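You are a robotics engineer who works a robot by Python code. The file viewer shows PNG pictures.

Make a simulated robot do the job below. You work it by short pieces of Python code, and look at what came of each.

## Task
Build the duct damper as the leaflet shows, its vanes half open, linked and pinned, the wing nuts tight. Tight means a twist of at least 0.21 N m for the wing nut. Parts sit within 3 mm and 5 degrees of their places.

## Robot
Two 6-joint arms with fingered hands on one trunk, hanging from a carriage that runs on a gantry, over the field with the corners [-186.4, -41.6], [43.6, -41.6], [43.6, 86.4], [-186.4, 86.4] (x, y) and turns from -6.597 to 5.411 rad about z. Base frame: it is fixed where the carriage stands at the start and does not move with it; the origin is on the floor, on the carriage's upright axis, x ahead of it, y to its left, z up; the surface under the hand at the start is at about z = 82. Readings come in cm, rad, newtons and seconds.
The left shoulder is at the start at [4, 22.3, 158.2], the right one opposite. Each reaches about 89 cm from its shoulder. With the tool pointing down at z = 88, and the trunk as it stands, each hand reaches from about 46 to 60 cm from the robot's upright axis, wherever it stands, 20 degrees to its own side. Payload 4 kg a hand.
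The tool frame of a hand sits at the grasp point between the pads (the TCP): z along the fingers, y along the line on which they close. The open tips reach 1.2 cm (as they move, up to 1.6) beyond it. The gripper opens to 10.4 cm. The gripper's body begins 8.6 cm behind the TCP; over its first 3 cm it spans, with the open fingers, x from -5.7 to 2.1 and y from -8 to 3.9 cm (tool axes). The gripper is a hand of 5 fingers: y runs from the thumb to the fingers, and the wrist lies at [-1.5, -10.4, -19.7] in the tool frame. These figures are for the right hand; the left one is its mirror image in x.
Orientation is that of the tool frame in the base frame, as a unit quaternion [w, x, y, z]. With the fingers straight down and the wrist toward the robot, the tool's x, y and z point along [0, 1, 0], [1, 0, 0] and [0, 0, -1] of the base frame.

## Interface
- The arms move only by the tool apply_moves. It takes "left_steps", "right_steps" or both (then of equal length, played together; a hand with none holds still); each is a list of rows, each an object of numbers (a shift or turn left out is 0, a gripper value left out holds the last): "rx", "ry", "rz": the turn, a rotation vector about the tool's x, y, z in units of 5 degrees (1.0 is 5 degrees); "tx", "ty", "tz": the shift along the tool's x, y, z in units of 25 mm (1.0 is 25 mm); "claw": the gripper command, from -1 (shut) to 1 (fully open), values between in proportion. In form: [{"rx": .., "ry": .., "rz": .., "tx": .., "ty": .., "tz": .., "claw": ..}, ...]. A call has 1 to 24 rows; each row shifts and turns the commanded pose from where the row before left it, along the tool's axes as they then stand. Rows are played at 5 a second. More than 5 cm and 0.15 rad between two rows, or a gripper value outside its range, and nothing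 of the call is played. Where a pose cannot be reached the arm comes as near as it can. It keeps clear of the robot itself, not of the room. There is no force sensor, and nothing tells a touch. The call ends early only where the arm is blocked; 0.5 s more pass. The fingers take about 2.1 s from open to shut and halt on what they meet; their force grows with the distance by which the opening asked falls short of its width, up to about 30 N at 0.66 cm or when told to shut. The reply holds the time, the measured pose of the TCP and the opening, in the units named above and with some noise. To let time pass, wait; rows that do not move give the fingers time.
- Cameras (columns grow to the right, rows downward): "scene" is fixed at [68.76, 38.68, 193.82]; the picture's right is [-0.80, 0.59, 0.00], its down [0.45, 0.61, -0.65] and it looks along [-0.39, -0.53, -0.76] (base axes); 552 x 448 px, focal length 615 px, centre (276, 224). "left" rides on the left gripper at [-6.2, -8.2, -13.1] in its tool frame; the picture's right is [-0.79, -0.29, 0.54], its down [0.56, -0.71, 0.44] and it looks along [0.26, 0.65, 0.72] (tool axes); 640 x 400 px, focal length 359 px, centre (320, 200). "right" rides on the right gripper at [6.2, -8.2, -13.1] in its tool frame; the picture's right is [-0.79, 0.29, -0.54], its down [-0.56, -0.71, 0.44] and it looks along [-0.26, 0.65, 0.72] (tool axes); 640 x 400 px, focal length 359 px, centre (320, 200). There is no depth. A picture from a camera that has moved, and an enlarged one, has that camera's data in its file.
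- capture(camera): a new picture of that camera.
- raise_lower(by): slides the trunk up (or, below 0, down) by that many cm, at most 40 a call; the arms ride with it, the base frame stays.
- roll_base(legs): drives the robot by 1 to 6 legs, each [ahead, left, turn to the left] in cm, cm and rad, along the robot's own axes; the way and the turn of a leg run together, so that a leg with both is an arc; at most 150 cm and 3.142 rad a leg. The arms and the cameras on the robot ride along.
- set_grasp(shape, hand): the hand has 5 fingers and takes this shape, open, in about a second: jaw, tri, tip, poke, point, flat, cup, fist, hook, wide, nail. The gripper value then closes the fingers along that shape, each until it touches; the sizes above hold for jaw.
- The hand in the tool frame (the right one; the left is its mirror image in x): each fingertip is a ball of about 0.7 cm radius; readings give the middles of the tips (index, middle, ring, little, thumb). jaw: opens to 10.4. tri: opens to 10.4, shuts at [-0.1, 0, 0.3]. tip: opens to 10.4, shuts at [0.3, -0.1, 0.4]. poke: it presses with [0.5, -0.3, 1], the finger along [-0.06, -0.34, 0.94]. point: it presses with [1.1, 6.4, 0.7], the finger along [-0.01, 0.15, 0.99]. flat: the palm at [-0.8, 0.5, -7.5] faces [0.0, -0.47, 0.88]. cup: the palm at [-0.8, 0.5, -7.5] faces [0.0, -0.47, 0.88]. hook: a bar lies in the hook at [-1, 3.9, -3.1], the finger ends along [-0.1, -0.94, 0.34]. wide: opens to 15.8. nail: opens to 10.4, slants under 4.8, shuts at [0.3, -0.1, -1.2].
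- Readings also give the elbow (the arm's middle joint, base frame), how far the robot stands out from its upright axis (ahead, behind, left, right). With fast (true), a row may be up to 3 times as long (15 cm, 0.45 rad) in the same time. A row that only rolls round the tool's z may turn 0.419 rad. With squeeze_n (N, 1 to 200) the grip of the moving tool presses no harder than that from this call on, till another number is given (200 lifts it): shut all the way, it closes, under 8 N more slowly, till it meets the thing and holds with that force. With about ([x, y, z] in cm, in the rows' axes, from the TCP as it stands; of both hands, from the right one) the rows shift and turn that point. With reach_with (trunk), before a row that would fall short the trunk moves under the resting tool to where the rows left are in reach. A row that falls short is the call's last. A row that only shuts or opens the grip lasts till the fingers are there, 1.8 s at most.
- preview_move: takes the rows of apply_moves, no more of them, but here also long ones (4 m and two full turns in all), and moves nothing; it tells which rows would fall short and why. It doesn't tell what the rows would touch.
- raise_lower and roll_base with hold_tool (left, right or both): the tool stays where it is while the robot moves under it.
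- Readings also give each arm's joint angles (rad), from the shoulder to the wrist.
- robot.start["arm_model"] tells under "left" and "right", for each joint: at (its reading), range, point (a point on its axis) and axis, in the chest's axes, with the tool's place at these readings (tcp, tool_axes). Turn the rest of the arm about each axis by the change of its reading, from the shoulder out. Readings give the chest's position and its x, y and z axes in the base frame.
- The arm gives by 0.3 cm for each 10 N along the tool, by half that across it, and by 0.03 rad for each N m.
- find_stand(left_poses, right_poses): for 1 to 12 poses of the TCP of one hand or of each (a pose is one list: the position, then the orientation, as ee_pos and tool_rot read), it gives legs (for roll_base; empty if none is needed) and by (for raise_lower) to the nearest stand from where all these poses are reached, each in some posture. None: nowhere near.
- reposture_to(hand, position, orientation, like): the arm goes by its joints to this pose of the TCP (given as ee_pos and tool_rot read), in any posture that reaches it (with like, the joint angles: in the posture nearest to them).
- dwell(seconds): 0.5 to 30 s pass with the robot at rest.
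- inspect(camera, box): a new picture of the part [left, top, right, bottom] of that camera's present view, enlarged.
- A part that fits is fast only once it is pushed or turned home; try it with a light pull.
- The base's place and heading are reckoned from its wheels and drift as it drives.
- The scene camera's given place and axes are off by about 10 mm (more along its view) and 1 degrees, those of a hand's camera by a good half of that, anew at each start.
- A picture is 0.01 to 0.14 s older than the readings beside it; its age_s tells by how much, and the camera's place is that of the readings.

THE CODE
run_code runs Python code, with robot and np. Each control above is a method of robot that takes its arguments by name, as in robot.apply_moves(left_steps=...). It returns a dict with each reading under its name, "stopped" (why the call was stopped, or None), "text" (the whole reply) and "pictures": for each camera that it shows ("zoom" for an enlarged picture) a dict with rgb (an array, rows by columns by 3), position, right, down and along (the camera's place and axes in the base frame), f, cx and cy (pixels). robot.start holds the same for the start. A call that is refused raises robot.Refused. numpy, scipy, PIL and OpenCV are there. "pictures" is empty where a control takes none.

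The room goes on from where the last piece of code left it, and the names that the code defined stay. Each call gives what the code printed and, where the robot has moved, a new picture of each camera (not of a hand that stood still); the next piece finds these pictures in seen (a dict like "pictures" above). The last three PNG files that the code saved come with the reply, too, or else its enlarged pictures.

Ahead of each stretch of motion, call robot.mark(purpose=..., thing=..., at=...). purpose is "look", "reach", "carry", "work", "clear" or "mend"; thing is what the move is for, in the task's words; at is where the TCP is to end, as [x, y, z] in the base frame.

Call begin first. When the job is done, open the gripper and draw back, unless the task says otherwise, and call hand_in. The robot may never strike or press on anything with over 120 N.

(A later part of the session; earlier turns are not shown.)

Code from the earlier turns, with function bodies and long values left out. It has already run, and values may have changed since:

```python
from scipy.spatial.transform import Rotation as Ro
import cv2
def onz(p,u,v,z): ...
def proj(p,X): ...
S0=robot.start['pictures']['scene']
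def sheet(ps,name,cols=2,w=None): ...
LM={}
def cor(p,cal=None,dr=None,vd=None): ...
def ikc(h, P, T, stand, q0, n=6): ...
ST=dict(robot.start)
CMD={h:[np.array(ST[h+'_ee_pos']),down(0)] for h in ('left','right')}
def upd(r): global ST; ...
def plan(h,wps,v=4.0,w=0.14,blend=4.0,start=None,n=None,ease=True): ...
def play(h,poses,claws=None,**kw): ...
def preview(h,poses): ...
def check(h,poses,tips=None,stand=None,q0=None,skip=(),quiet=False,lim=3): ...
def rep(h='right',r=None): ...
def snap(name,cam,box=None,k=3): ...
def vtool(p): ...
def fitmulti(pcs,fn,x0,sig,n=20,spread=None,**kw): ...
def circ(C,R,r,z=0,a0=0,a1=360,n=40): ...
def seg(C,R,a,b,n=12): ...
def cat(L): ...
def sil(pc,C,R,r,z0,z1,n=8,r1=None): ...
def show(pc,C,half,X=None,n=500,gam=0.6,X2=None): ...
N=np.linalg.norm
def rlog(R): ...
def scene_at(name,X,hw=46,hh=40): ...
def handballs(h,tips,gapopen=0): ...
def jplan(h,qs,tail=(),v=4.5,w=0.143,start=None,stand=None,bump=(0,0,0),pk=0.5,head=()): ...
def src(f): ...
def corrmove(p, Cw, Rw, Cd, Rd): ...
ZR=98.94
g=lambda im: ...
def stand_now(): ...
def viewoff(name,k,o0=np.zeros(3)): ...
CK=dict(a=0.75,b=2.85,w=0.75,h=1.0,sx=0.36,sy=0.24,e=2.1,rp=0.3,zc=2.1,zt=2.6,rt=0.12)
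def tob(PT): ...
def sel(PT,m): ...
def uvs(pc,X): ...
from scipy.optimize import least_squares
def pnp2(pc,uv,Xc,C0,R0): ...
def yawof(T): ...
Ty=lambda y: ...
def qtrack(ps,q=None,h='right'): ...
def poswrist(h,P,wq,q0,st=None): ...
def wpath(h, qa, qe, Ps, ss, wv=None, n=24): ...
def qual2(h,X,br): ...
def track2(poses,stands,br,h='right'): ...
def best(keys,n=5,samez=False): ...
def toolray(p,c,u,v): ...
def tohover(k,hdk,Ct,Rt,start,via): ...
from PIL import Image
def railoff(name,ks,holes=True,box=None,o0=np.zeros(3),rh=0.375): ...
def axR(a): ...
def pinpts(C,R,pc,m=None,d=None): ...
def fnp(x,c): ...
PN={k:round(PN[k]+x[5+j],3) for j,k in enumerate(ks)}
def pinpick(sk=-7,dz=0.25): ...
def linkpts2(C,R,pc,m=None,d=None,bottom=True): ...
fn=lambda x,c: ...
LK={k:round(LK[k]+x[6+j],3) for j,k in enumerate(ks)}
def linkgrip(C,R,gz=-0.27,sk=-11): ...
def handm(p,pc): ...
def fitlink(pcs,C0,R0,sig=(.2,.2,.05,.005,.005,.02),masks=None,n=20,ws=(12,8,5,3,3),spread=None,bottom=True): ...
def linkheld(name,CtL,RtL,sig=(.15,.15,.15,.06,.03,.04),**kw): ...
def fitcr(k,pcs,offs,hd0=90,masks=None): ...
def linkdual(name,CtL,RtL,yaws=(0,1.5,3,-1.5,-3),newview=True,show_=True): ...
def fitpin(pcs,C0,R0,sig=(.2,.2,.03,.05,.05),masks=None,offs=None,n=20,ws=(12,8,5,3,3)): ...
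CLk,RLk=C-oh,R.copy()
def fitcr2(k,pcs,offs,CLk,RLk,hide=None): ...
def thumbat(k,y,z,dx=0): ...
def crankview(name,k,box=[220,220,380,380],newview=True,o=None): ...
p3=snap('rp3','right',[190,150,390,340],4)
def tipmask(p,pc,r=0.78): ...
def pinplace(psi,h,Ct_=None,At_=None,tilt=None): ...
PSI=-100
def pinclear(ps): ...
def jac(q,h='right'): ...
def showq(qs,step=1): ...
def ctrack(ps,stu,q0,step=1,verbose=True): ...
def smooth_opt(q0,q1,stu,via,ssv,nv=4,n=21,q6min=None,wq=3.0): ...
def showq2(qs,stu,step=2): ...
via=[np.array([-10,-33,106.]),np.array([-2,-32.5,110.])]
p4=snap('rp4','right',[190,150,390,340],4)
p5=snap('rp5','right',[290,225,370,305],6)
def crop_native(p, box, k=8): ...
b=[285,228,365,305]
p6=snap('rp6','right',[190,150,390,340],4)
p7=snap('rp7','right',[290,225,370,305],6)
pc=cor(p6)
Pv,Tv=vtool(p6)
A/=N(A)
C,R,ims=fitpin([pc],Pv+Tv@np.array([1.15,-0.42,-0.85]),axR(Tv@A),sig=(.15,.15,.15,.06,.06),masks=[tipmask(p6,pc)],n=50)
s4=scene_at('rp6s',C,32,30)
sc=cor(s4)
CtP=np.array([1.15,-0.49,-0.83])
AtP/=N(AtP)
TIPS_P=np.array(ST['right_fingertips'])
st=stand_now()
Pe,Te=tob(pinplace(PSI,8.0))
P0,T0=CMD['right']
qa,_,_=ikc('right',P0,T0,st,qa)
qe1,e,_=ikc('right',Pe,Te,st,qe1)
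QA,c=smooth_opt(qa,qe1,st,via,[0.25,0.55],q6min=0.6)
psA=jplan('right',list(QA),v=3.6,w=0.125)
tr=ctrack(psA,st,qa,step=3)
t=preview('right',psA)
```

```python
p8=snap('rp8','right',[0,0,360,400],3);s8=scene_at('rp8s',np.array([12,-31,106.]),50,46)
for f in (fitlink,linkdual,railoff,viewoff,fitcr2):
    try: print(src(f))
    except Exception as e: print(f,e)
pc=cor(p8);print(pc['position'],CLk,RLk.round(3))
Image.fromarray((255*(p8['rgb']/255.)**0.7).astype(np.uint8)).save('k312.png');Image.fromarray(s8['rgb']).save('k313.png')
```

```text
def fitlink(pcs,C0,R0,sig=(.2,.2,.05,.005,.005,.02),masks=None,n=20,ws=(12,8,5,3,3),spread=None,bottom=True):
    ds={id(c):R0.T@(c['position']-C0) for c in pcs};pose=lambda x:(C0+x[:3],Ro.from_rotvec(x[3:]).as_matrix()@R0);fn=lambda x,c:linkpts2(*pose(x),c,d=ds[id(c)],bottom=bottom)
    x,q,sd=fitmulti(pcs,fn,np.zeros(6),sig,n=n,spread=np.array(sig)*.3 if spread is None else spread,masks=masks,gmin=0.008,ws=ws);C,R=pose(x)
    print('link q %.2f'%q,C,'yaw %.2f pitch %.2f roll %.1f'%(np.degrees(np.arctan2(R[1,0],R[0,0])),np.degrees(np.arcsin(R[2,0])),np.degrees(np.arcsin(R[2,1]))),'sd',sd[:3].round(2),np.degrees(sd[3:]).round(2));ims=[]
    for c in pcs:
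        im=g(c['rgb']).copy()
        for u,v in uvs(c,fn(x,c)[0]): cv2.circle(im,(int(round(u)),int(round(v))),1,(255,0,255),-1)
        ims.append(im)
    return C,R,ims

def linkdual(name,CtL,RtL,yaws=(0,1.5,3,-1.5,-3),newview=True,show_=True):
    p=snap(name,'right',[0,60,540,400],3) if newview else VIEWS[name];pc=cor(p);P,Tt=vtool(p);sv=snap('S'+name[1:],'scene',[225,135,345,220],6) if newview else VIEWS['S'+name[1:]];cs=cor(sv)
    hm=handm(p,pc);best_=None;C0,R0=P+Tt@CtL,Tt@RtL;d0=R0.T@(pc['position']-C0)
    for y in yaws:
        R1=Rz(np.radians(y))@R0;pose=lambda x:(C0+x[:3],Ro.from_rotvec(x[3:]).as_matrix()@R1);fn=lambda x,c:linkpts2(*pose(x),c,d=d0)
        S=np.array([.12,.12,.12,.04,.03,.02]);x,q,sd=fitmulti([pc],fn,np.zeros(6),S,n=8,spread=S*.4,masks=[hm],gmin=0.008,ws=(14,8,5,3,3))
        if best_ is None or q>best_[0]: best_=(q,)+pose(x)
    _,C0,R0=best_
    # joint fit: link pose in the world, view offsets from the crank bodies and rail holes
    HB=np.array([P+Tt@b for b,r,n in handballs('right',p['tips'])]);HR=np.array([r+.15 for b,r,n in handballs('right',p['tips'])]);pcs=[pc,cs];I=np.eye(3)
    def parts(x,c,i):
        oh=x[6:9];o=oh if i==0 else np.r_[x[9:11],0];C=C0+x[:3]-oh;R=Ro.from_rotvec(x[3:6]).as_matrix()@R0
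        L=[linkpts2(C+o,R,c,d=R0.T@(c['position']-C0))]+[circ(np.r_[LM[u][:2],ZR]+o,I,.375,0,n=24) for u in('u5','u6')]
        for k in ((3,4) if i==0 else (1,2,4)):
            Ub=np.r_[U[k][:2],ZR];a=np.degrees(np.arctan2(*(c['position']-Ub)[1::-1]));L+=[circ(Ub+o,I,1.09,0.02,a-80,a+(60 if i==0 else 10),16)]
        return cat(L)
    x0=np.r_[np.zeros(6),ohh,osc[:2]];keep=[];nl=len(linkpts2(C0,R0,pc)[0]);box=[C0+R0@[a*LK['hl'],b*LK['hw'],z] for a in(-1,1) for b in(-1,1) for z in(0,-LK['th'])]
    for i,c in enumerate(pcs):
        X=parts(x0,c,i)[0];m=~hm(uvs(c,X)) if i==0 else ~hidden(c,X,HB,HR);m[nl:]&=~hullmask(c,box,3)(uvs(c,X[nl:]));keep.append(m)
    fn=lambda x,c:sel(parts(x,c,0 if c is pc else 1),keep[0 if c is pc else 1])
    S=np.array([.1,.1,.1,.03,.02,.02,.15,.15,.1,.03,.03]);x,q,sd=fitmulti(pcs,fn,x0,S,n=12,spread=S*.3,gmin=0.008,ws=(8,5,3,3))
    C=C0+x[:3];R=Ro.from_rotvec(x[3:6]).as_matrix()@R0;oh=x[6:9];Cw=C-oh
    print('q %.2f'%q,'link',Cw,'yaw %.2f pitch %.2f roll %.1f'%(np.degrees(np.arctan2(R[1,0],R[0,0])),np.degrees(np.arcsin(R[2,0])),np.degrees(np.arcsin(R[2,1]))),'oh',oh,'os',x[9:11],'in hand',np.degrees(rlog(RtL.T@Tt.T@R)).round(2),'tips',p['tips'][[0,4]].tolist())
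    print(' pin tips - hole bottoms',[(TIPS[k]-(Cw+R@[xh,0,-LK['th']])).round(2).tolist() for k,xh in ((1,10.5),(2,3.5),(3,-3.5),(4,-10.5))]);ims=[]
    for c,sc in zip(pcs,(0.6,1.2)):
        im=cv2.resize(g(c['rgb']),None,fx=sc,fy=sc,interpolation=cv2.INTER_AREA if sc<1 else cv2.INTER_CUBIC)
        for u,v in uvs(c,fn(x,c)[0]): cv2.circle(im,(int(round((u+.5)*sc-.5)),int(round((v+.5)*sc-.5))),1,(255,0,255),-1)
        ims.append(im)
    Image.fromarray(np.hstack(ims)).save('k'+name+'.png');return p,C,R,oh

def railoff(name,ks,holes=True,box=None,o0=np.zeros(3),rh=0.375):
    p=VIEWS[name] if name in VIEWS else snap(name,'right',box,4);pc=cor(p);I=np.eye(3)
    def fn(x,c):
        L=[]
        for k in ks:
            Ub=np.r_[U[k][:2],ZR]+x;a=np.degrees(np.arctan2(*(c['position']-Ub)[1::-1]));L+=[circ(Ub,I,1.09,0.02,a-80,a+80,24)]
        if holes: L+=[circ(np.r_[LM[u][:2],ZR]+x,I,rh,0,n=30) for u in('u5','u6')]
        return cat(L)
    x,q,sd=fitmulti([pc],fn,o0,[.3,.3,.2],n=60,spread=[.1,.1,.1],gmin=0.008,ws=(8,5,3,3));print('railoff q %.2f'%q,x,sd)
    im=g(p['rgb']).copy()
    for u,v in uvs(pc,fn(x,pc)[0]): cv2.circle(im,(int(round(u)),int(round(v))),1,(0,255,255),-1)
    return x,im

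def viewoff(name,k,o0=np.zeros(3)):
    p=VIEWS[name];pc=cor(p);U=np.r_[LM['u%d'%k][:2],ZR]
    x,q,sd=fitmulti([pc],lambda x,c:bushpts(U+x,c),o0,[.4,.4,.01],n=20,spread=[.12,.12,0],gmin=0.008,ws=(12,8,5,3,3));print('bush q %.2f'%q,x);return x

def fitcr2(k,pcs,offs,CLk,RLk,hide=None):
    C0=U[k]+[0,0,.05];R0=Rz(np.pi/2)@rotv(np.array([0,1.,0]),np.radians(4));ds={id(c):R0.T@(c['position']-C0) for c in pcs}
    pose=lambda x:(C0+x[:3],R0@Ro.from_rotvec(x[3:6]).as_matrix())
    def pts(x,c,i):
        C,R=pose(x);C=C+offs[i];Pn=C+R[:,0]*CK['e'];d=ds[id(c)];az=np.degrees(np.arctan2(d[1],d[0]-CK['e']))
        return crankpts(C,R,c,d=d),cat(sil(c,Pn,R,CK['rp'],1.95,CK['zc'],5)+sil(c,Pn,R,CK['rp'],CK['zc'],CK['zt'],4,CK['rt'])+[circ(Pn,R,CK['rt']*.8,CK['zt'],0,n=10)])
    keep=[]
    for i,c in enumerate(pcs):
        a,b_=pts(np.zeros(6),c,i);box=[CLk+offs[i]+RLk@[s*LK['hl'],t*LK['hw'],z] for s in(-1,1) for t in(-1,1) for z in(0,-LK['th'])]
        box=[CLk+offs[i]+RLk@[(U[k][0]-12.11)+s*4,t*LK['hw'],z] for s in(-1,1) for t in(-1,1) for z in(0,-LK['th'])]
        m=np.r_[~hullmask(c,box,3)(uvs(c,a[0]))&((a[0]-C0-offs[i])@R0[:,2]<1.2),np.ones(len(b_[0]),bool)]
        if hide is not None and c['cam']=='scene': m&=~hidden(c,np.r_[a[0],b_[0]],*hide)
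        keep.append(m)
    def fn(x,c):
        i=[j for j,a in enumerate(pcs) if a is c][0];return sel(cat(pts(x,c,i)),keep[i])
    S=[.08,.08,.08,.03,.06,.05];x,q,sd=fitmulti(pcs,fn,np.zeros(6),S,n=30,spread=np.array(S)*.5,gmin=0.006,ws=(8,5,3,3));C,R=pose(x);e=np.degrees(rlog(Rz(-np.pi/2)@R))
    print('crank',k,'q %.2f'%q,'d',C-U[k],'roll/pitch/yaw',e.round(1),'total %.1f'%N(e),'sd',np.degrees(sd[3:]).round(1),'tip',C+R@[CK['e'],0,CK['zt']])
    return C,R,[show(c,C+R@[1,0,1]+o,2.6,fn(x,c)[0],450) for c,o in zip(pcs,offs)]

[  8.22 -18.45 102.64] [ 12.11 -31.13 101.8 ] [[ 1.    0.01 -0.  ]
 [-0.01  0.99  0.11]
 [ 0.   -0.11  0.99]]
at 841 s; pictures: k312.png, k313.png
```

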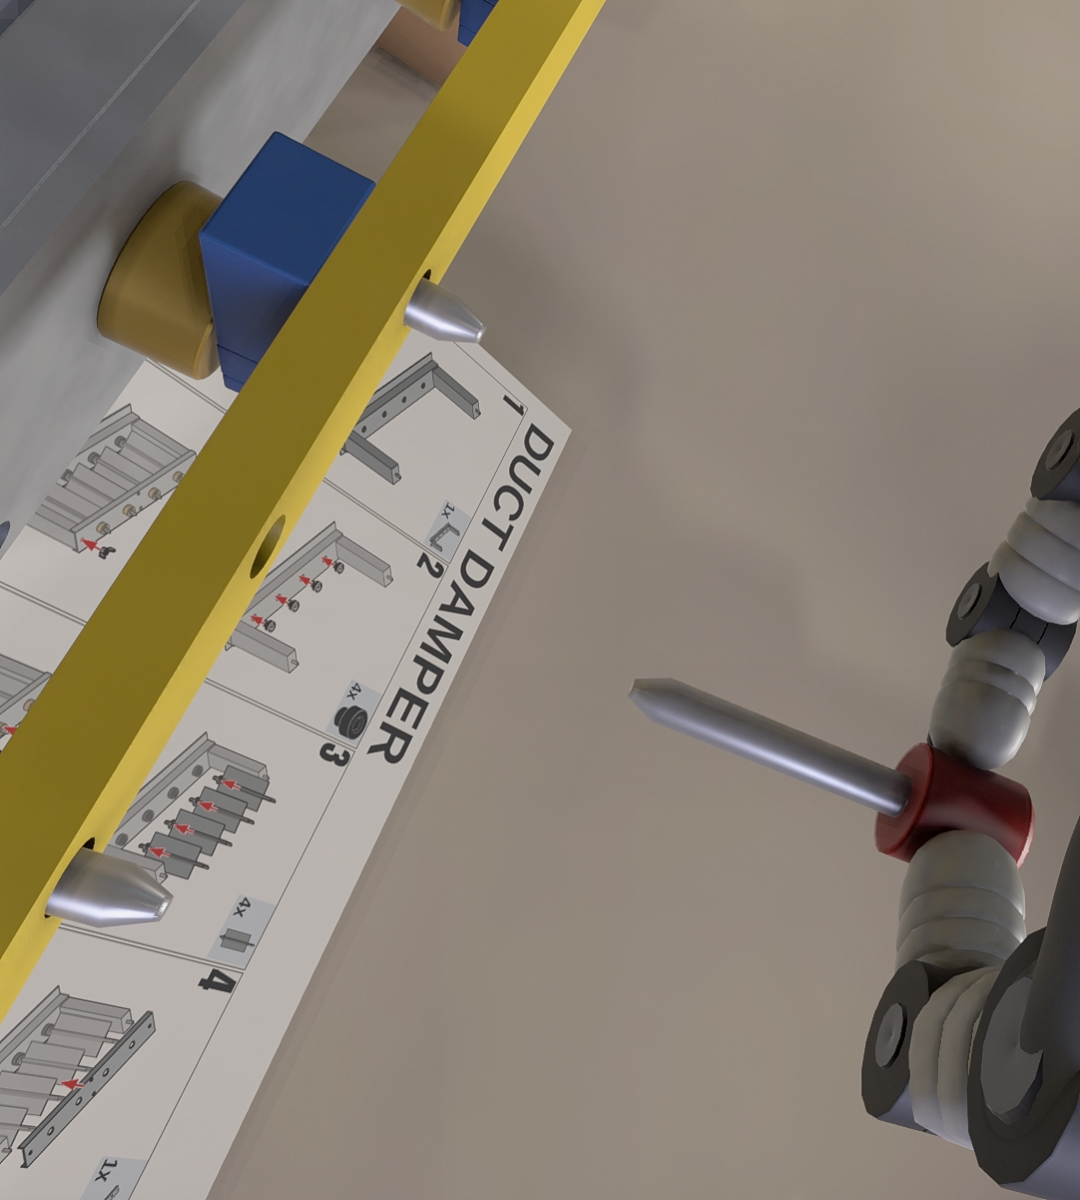

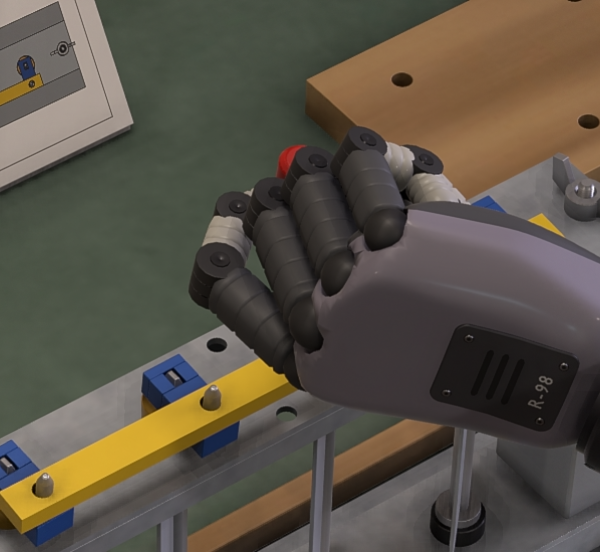

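```python
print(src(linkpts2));print(LK,CK)
pc=cor(p8);Pv,Tv=vtool(p8)
C,R,ims=fitpin([pc],Pv+Tv@CtP,axR(Tv@AtP),sig=(.15,.15,.15,.06,.06),masks=[tipmask(p8,pc)],n=50)
print('tool: underside',(Tv.T@(C-Pv)).round(2),'axis',(Tv.T@R[:,2]).round(3),'tip',C-3.89*R[:,2])
CL,RL,iml=fitlink([pc],CLk,RLk,sig=(.25,.25,.25,.03,.015,.015),n=60)
Image.fromarray(iml[0]).save('k314.png');Image.fromarray(ims[0]).save('k315.png')
```

```text
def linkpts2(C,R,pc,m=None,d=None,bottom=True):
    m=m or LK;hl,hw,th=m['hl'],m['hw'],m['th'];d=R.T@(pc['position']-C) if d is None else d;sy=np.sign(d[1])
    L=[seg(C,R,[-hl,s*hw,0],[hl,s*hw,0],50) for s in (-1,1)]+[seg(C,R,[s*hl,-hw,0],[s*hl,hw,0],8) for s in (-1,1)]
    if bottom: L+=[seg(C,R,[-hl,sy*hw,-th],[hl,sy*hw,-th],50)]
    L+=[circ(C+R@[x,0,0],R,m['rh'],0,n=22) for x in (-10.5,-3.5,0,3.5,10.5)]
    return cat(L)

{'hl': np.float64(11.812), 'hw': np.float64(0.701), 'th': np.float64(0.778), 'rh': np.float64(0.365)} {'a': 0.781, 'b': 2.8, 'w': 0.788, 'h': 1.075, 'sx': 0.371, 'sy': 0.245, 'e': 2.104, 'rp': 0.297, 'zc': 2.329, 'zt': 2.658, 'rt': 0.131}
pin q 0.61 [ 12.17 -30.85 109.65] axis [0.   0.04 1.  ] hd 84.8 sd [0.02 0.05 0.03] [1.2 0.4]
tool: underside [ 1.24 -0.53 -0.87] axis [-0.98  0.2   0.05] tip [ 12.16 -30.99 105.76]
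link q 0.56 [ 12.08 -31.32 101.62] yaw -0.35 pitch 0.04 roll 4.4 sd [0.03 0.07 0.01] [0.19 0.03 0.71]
at 841 s; pictures: k314.png, k315.png
```

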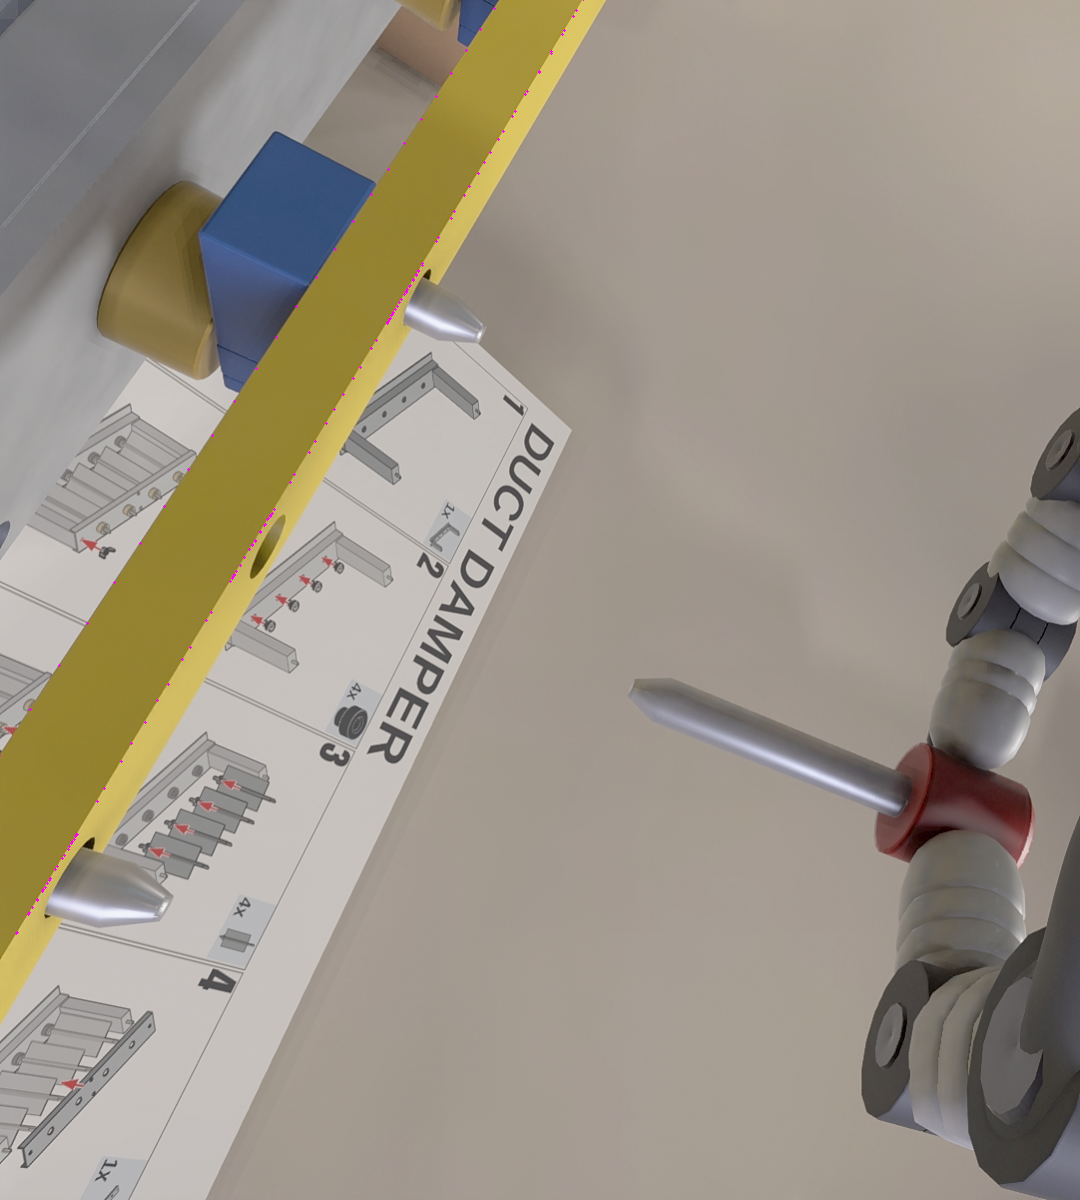

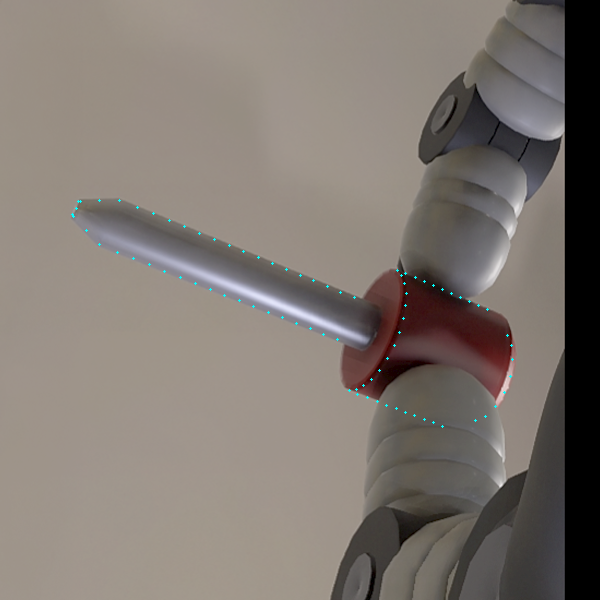

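```python
obs={0:(268,546),3.5:(417,297),-3.5:(70,878)}
def f(x):
    R=Ro.from_rotvec(x[3:]).as_matrix()@RLk;return np.r_[np.concatenate([np.array(proj(pc,CLk+x[:3]+R@[k,0,0]))-v for k,v in obs.items()])/2,x[3:]/0.005]
r=least_squares(f,np.zeros(6));print(r.x,r.fun.round(1))
C0=CLk+r.x[:3];R0=Ro.from_rotvec(r.x[3:]).as_matrix()@RLk
CL,RL,iml=fitlink([pc],C0,R0,sig=(.06,.1,.05,.02,.008,.01),n=30,ws=(6,4,3,3),spread=[.02,.05,.02,.005,.002,.003])
Image.fromarray(iml[0][:1050,:700]).save('k316.png')
```

```text
[-0.04 -0.02 -0.04  0.    0.   -0.  ] [-0.   0.3  0.2 -0.  -0.2 -0.2  0.   0.4 -0. ]
link q 0.51 [ 12.07 -31.13 101.76] yaw -0.34 pitch 0.04 roll -6.3 sd [0.01 0.04 0.  ] [0.2  0.04 0.45]
at 841 s; pictures: k316.png
```

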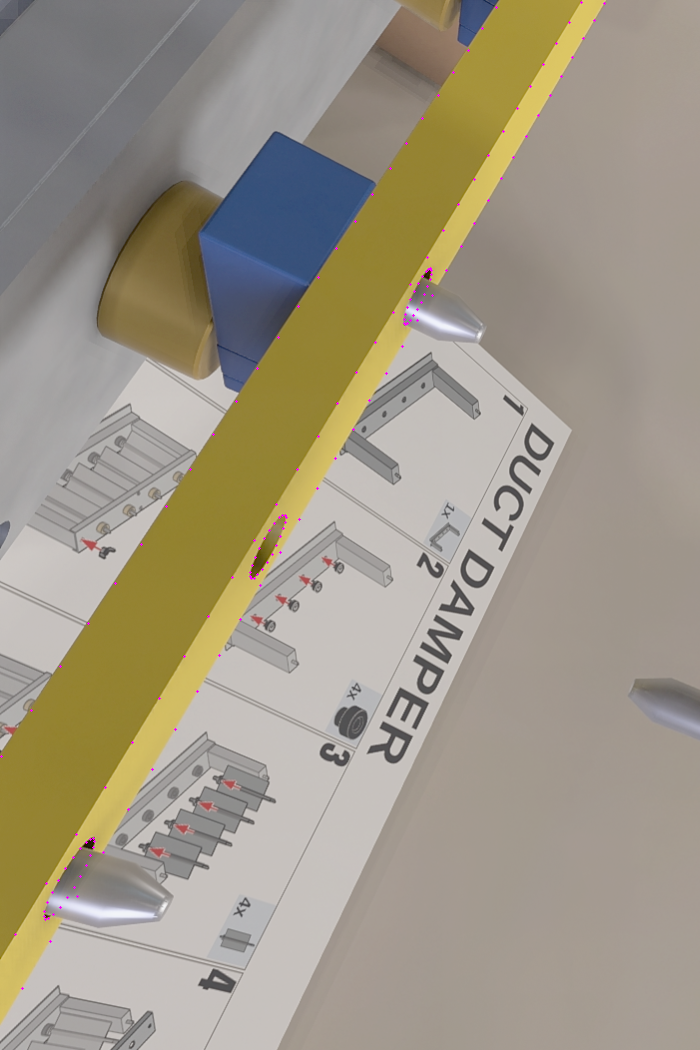

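```python
Cp,Rp=C.copy(),R.copy()
s9=snap('rp9s','scene',[272,140,312,172],6);sc=cor(s8);sc9=cor(s9)
HBw=np.array([Pv+Tv@b_ for b_,r_,n_ in handballs('right',p8['tips'])]);HRw=np.array([r_+.3 for b_,r_,n_ in handballs('right',p8['tips'])])
def fn(x,c): 
    L=linkpts2(CL+x,RL,c);X0=linkpts2(CL,RL,c)[0];return sel(L,X0[:,0]>12.8)
xo,q,sd=fitmulti([sc],fn,np.zeros(3),[.2,.2,.002],n=20,spread=[.06,.06,0],gmin=0.008,ws=(8,5,3,3));print('scene offset',xo,q)
ray_=(Cp-pc['position']);ray_/=N(ray_)
ims=[]
for d_ in (0,0.15,0.3):
    Cc=Cp+xo+ray_*d_;X=np.r_[circ(Cc,Rp,PN['rt'],PN['ht'],0,n=30)[0],circ(Cc,Rp,PN['rh'],PN['hh'],0,n=30)[0],circ(Cc,Rp,PN['rh'],0,0,n=30)[0]]
    ims.append(show(sc9,Cc+[0,0,1.3],1.6,X,450))
sheet(ims,'k317.png',3)
im=cv2.resize(g(sc['rgb']),None,fx=1.6,fy=1.6)
for u,v in uvs(sc,fn(xo,sc)[0]): cv2.circle(im,(int(u*1.6+.3),int(v*1.6+.3)),1,(255,0,255),-1)
Image.fromarray(im).save('k318.png')
```

```text
scene offset [-0.03  0.03 -0.  ] 0.9090909090909091
at 841 s; pictures: k317.png, k318.png
```

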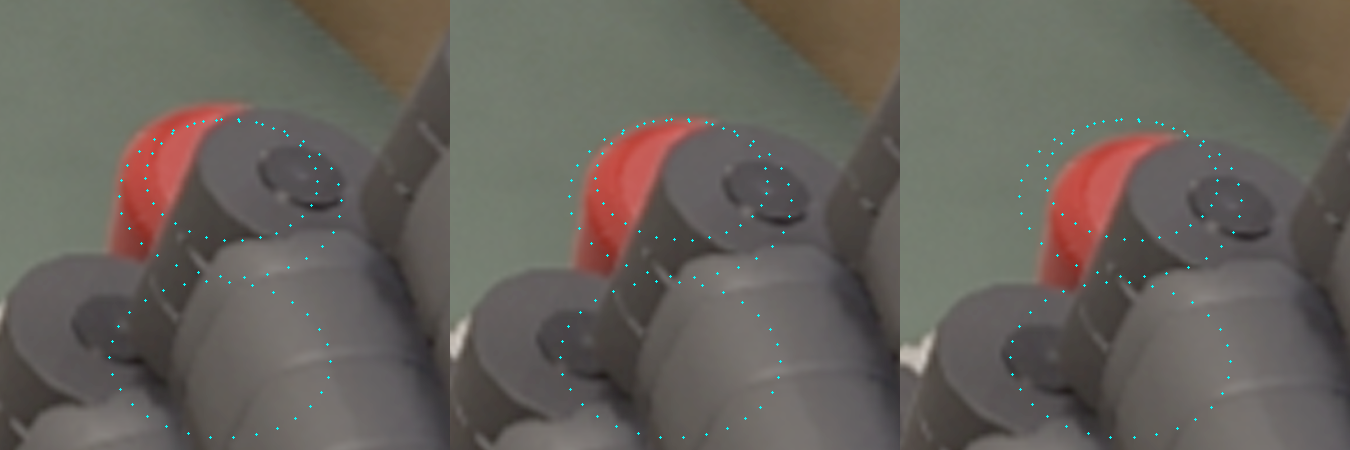

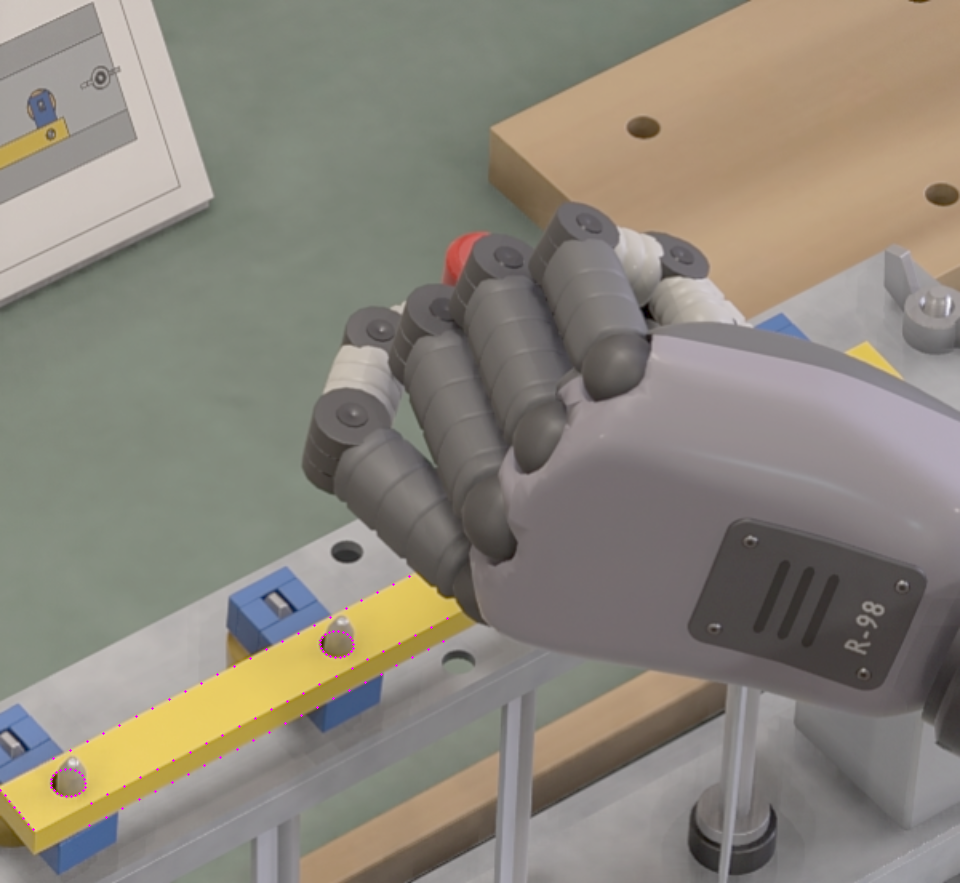

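```python
I3=np.eye(3)
xr,q,sd=fitmulti([sc],lambda x,c:cat([circ(np.r_[LM[u][:2],ZR]+x,I3,.375,0,n=30) for u in('u5','u6')]),np.zeros(3),[.2,.2,.002],n=20,spread=[.06,.06,0],gmin=0.008,ws=(6,4,3,3));print('rail in scene',xr,q,LM['u6'],'link in scene',CL+xo)
Cp2=Cp+ray_*0.07
def pinline(CL,RL,h,tilt=3.0):
    A=np.array([0,np.sin(np.radians(tilt)),np.cos(np.radians(tilt))]);M=CL+RL@[0,0,-LK['th']/2];return M+A*(h+LK['th']/2),A
def alignR(R,A):
    v=np.cross(R[:,2],A);return Ro.from_rotvec(v).as_matrix()@R
Cd,A=pinline(CL,RL,4.2);Rd=alignR(Rp,A)
Pn,Tn=corrmove(p8,Cp2,Rp,Cd,Rd);print(Cd,Pn-CMD['right'][0],np.degrees(rlog(Tn@CMD['right'][1].T)))
ps=plan('right',[(Pn,Tn)],v=1.3,w=0.1)
check('right',ps,TIPS_P,skip=('redpin',))
play('right',ps);rep()
p10=snap('rp10','right',[100,0,400,400],3);s10=snap('rp10s','scene',[255,135,330,205],6)
Image.fromarray((255*(p10['rgb']/255.)**0.7).astype(np.uint8)).save('k319.png');Image.fromarray(cv2.resize(g(s10['rgb']),None,fx=1.6,fy=1.6)).save('k320.png')
```

```text
rail in scene [-0.06  0.04  0.  ] 1.0 [ 12.12 -31.31  98.94] link in scene [ 12.04 -31.1  101.76]
[ 12.07 -30.93 105.96] [-0.12 -0.   -3.71] [-0.91 -0.19  0.01]
rows 5 ikerr 0.01 maxdq 0.07 qend [-0.31  0.01  0.    1.34  0.88  1.05 -2.19] min|q6| 0.96 margin 0.41(j2) []
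right t 842.6 P [ 12.01 -31.65 107.41] dP [-0.11 -0.17  0.03] dR [ 0.15  0.07 -0.3 ] gap 0.93 q [-0.31  0.01  0.    1.34  0.9   1.04 -2.2 ]
at 843 s; pictures: scene, right, k319.png, k320.png
```

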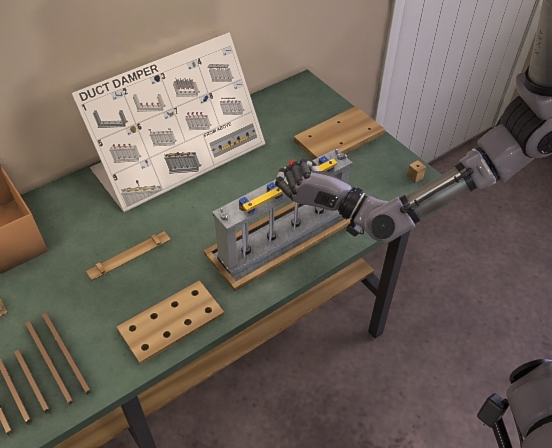

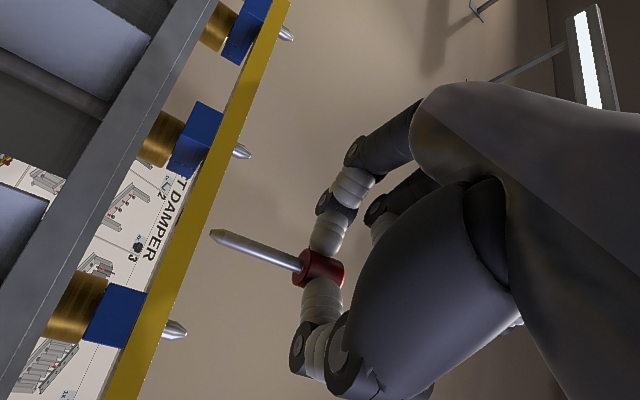

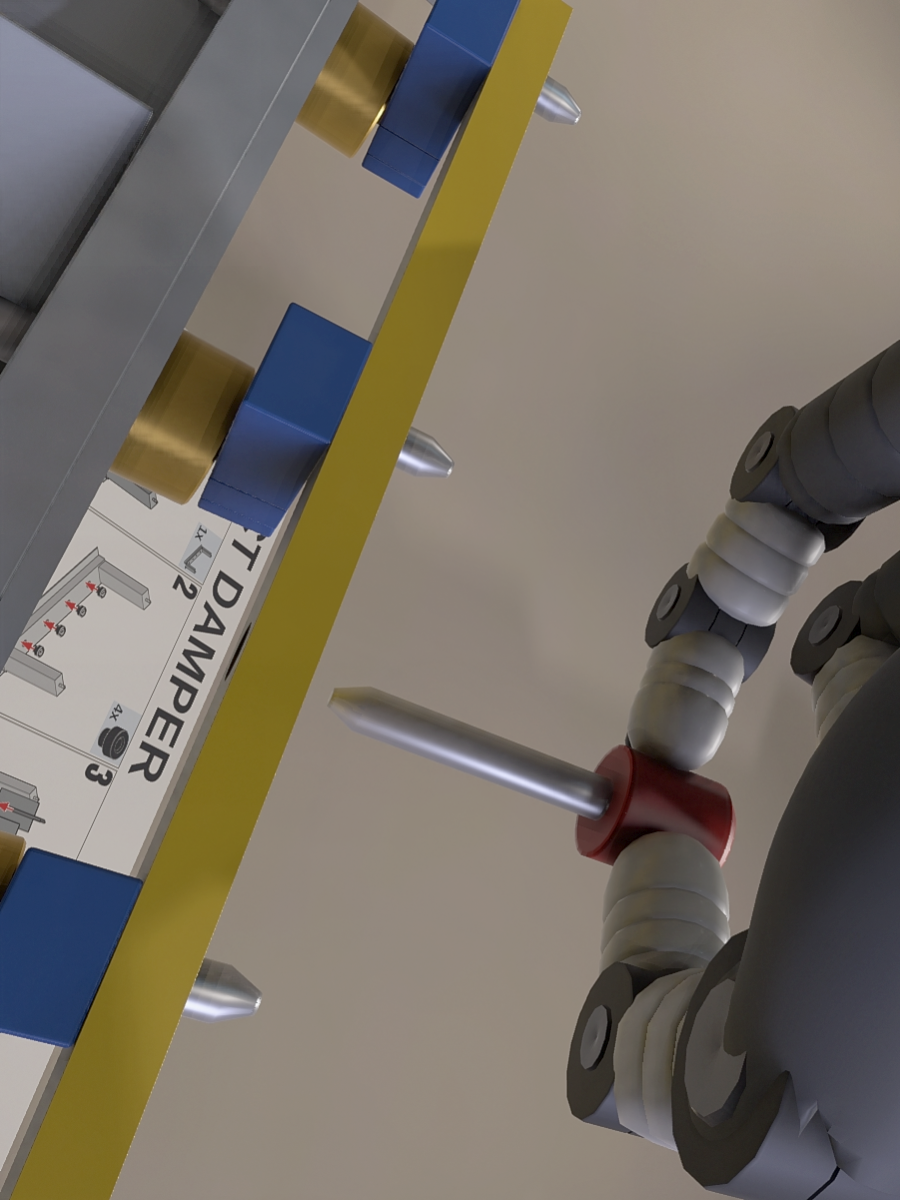

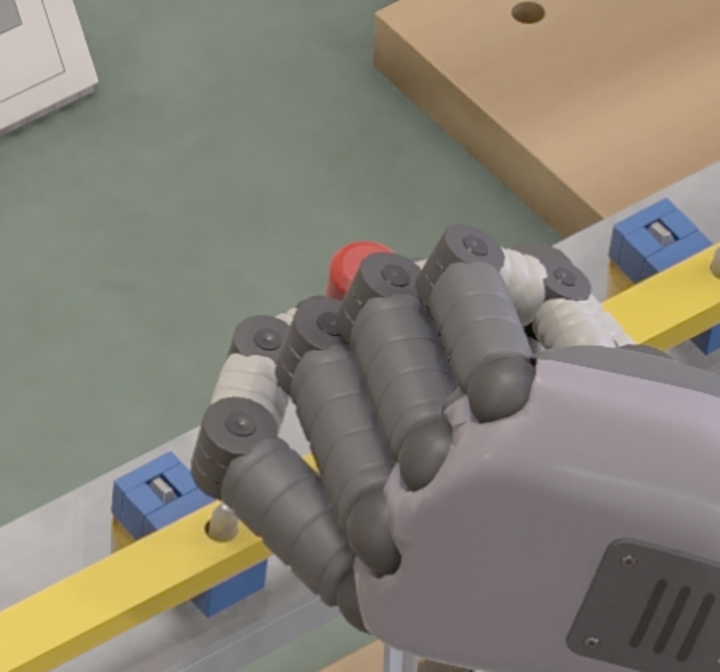

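```python
def linkunder(C,R):
    hl,hw,th=LK['hl'],LK['hw'],LK['th']
    L=[seg(C,R,[-4.5,hw,0],[hl,hw,0],50),seg(C,R,[-4.5,hw,-th],[hl,hw,-th],50),seg(C,R,[-2.3,-hw,-th],[1.5,-hw,-th],12),seg(C,R,[5,-hw,-th],[8,-hw,-th],8),seg(C,R,[hl,hw,-0.05],[hl,hw,-0.6],8),circ(C+R@[0,0,-th],R,LK['rh'],0,n=24)]
    return cat(L)
def crankpins(C,R,pc,tips):
    L=[]
    for t in tips:
        Pn=C+R@t-R[:,2]*CK['zt'];L+=sil(pc,Pn,R,CK['rp'],2.08,CK['zc'],5)+sil(pc,Pn,R,CK['rp'],CK['zc'],CK['zt'],6,CK['rt'])
    return cat(L)
# crank pin tips in the link's frame, from the first view (x,z) 
pc8=cor(p8);TL={}
for k,x0 in ((2,3.5),(3,-3.5)):
    x,q,sd=fitmulti([pc8],lambda x,c:crankpins(CL,RL,c,[np.array([x0,0,.8])+x]),np.zeros(3),[.1,.03,.1],n=20,spread=[.04,.01,.04],gmin=0.008,ws=(8,5,3,3));TL[k]=np.array([x0,0,.8])+x;print(k,TL[k],q)
def linkview(p,C0,R0,n=30):
    pc=cor(p);pose=lambda x:(C0+x[:3],Ro.from_rotvec(x[3:]).as_matrix()@R0)
    fn=lambda x,c:cat([linkunder(*pose(x)),crankpins(*pose(x),c,TL.values())])
    x,q,sd=fitmulti([pc],fn,np.zeros(6),[.2,.2,.15,.008,.008,.008],n=n,spread=[.06,.08,.05,.003,.003,.003],gmin=0.008,ws=(12,8,5,3,3));C,R=pose(x)
    print('link q %.2f'%q,C,np.degrees(x[3:]).round(2),'sd',sd[:3].round(2))
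    im=g(p['rgb']).copy()
    for u,v in uvs(pc,fn(x,pc)[0]): cv2.circle(im,(int(round(u)),int(round(v))),1,(255,0,255),-1)
    return C,R,im
CL2,RL2,im=linkview(p10,CL,RL)
pc=cor(p10);Pv,Tv=vtool(p10);Pv8,Tv8=vtool(p8)
Cq,Rq,ims=fitpin([pc],Pv+Tv@Tv8.T@(Cp-Pv8),Tv@Tv8.T@Rp,sig=(.1,.1,.1,.04,.04),masks=[tipmask(p10,pc)],n=30)
print('tool: underside',(Tv.T@(Cq-Pv)).round(2),'axis',(Tv.T@Rq[:,2]).round(3))
ray2=(Cq-pc['position']);ray2/=N(ray2);Cq2=Cq+0.07*ray2
print('tip - hole top',Cq2-3.89*Rq[:,2]-CL2,'hand-only',Cq-3.89*Rq[:,2]-CL2)
for u,v in uvs(pc,pinpts(Cq,Rq,pc)[0]): cv2.circle(im,(int(round(u)),int(round(v))),1,(0,255,255),-1)
Image.fromarray(im).save('k321.png')
sc=cor(s10);ims=[]
off=(CL+xo)-CL2
for d_ in (0,0.1,0.2):
    Cc=Cq+off+ray2*d_;X=np.r_[circ(Cc,Rq,PN['rt'],PN['ht'],0,n=30)[0],circ(Cc,Rq,PN['rh'],PN['hh'],0,n=30)[0],circ(Cc,Rq,PN['rh'],0,0,n=30)[0]]
    ims.append(show(sc,Cc+[0,0,1.3],1.6,X,450))
sheet(ims,'k322.png',3)
```

```text
2 [ 3.41 -0.01  0.73] 1.0
3 [-3.53 -0.    0.75] 0.9545454545454546
link q 0.92 [ 11.89 -31.09 101.75] [ 0.16 -0.1  -0.32] sd [0.01 0.03 0.01]
pin q 0.57 [ 11.88 -31.   106.02] axis [0.01 0.07 1.  ] hd 83.0 sd [0.02 0.06 0.04] [1.  0.4]
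tool: underside [ 1.23 -0.51 -0.79] axis [-0.97  0.22  0.04]
tip - hole top [-0.03 -0.22  0.42] hand-only [-0.04 -0.16  0.38]
at 843 s; pictures: k321.png, k322.png
```

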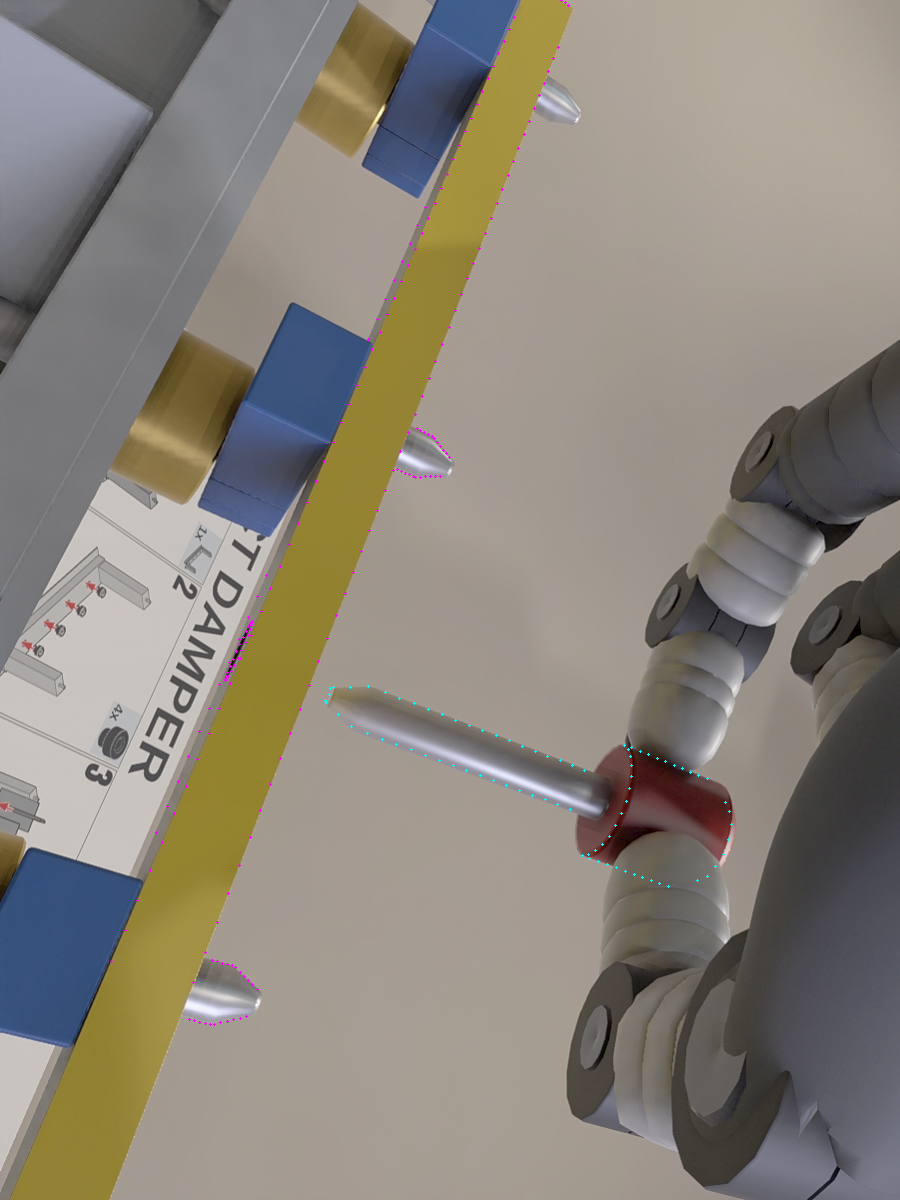

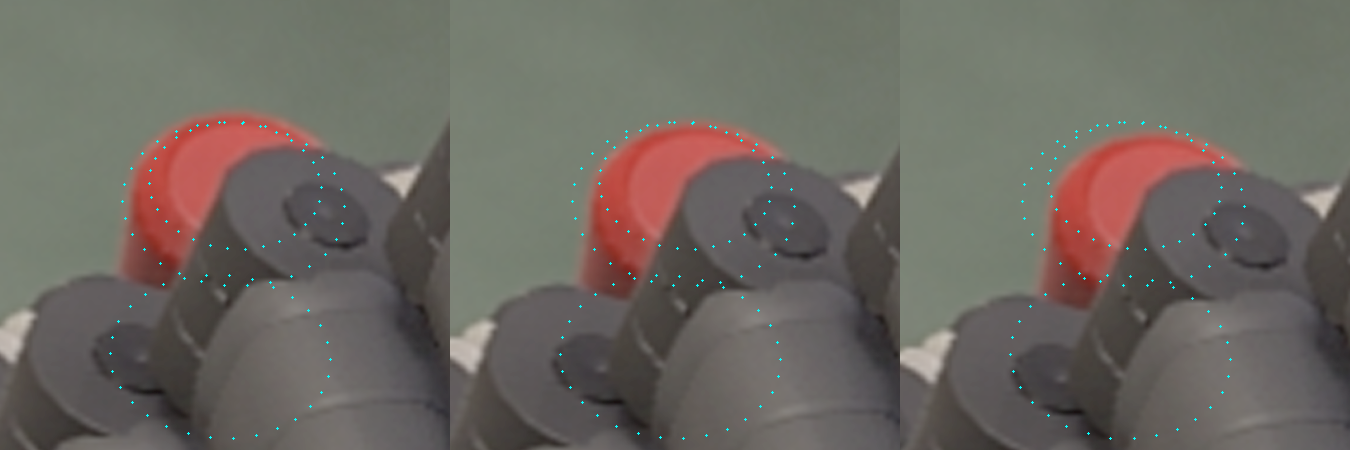

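```python
robot.mark(purpose='work',thing='red pin',at=[float(v) for v in tob(pinplace(PSI,0.9))[0]])
Cest=Cq-0.03*ray2;Aest=Rq[:,2]*0.5+(Tv@Tv8.T@Rp)[:,2]*0.5;Aest/=N(Aest);Rest=alignR(Rq,Aest);print(Aest,Cest-3.89*Aest-CL2)
ps=[]
for h in (4.1,3.8,3.4,2.9,2.5):
    Cd,A=pinline(CL2,RL2,h);ps.append(corrmove(p10,Cest,Rest,Cd,alignR(Rest,A)))
print([(a[0]-CMD['right'][0]).round(2) for a in ps],np.degrees(rlog(ps[0][1]@CMD['right'][1].T)))
play('right',ps);rep()
p11=snap('rp11','right',[100,0,400,400],3);s11=snap('rp11s','scene',[255,135,330,205],6)
Image.fromarray((255*(p11['rgb']/255.)**0.7).astype(np.uint8)).save('k323.png')
```

```text
[0.   0.06 1.  ] [-0.02 -0.12  0.37]
[array([ 0.02,  0.06, -0.16]), array([ 0.02,  0.05, -0.46]), array([ 0.02,  0.03, -0.86]), array([ 0.02,  0.  , -1.36]), array([ 0.02, -0.02, -1.76])] [ 0.46 -0.02  0.  ]
right t 844.1 P [ 12.23 -31.69 105.52] dP [ 0.09 -0.19 -0.1 ] dR [ 0.49  0.35 -0.39] gap 0.67 q [-0.27  0.01  0.    1.25  0.88  1.07 -2.15]
at 845 s; pictures: scene, right, k323.png
```

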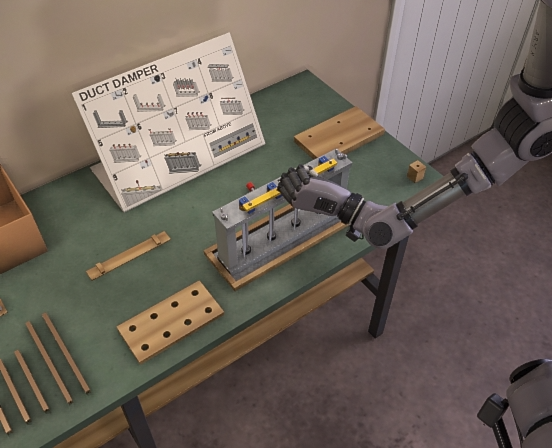

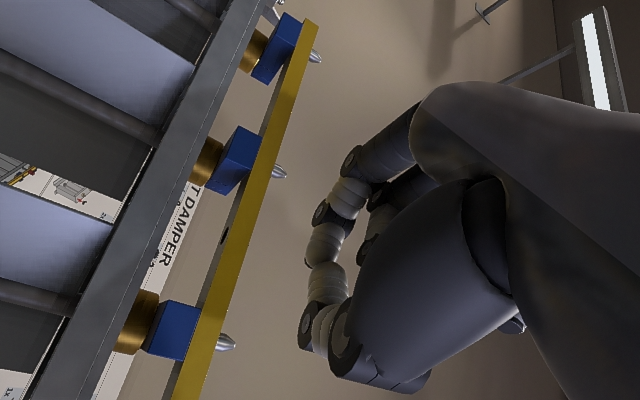

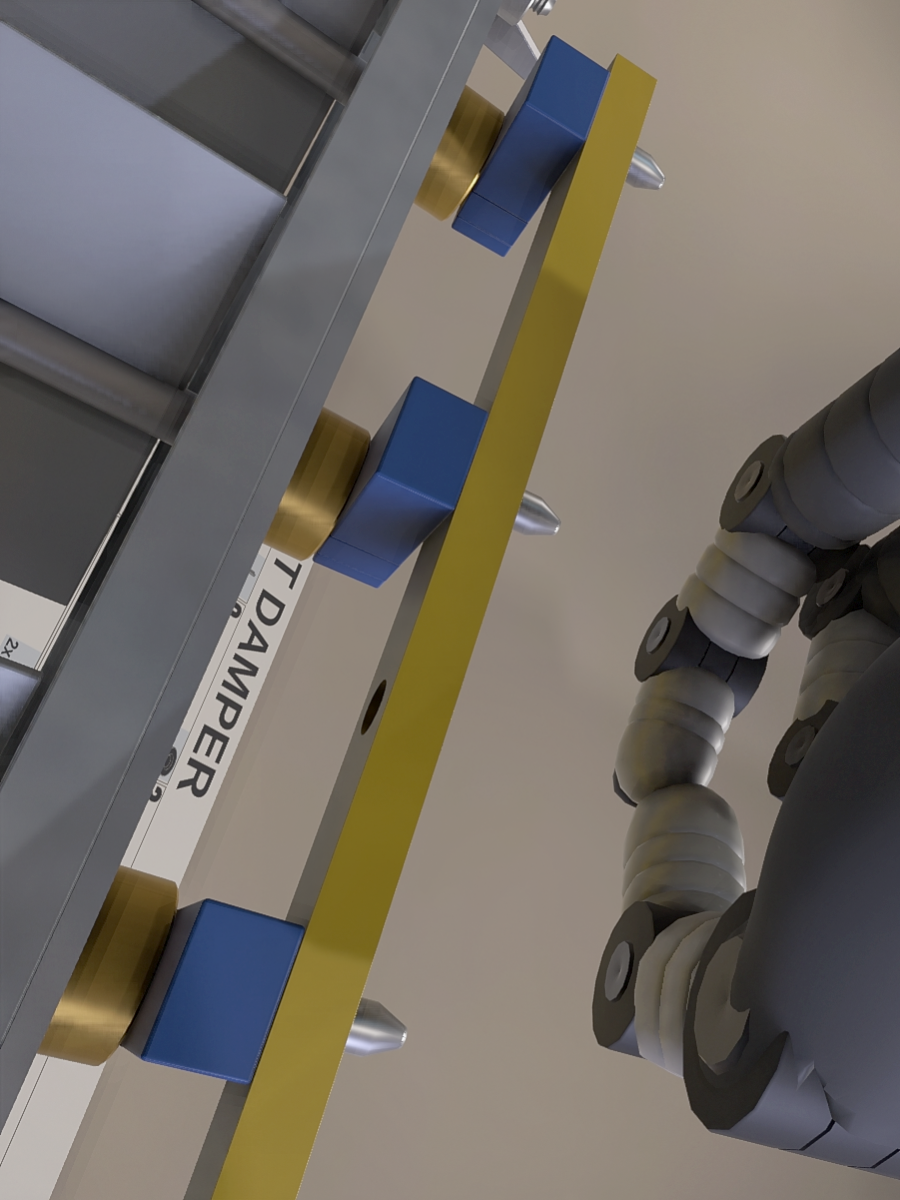

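```python
s12=snap('rp12s','scene',[220,160,290,215],6);Image.fromarray(cv2.resize(g(s12['rgb']),None,fx=2.2,fy=2.2,interpolation=cv2.INTER_CUBIC)).save('k324.png')
print(ST['clock'],np.round(ST['right_fingertips'],2).tolist())
sc=cor(s12);print(onz(cor(dict(S0,cam='scene')),(250,186),82.8))
sheet([crop_native(a,b,6) for a in (p7,p8,p10)],'k325.png',3)
```

```text
844.1 [[0.55, 0.39, -1.54], [-1.02, -0.17, -5.87], [-2.67, -0.42, -6.47], [-4.34, -0.71, -7.03], [0.14, -1.13, -1.53]]
Traceback (most recent call last):
  File "code583", line 3, in <module>
    sc=cor(s12);print(onz(cor(dict(S0,cam='scene')),(250,186),82.8))
                      ~~~^^^^^^^^^^^^^^^^^^^^^^^^^^^^^^^^^^^^^^^^^^
TypeError: onz() missing 1 required positional argument: 'z'
at 845 s; pictures: k324.png
```

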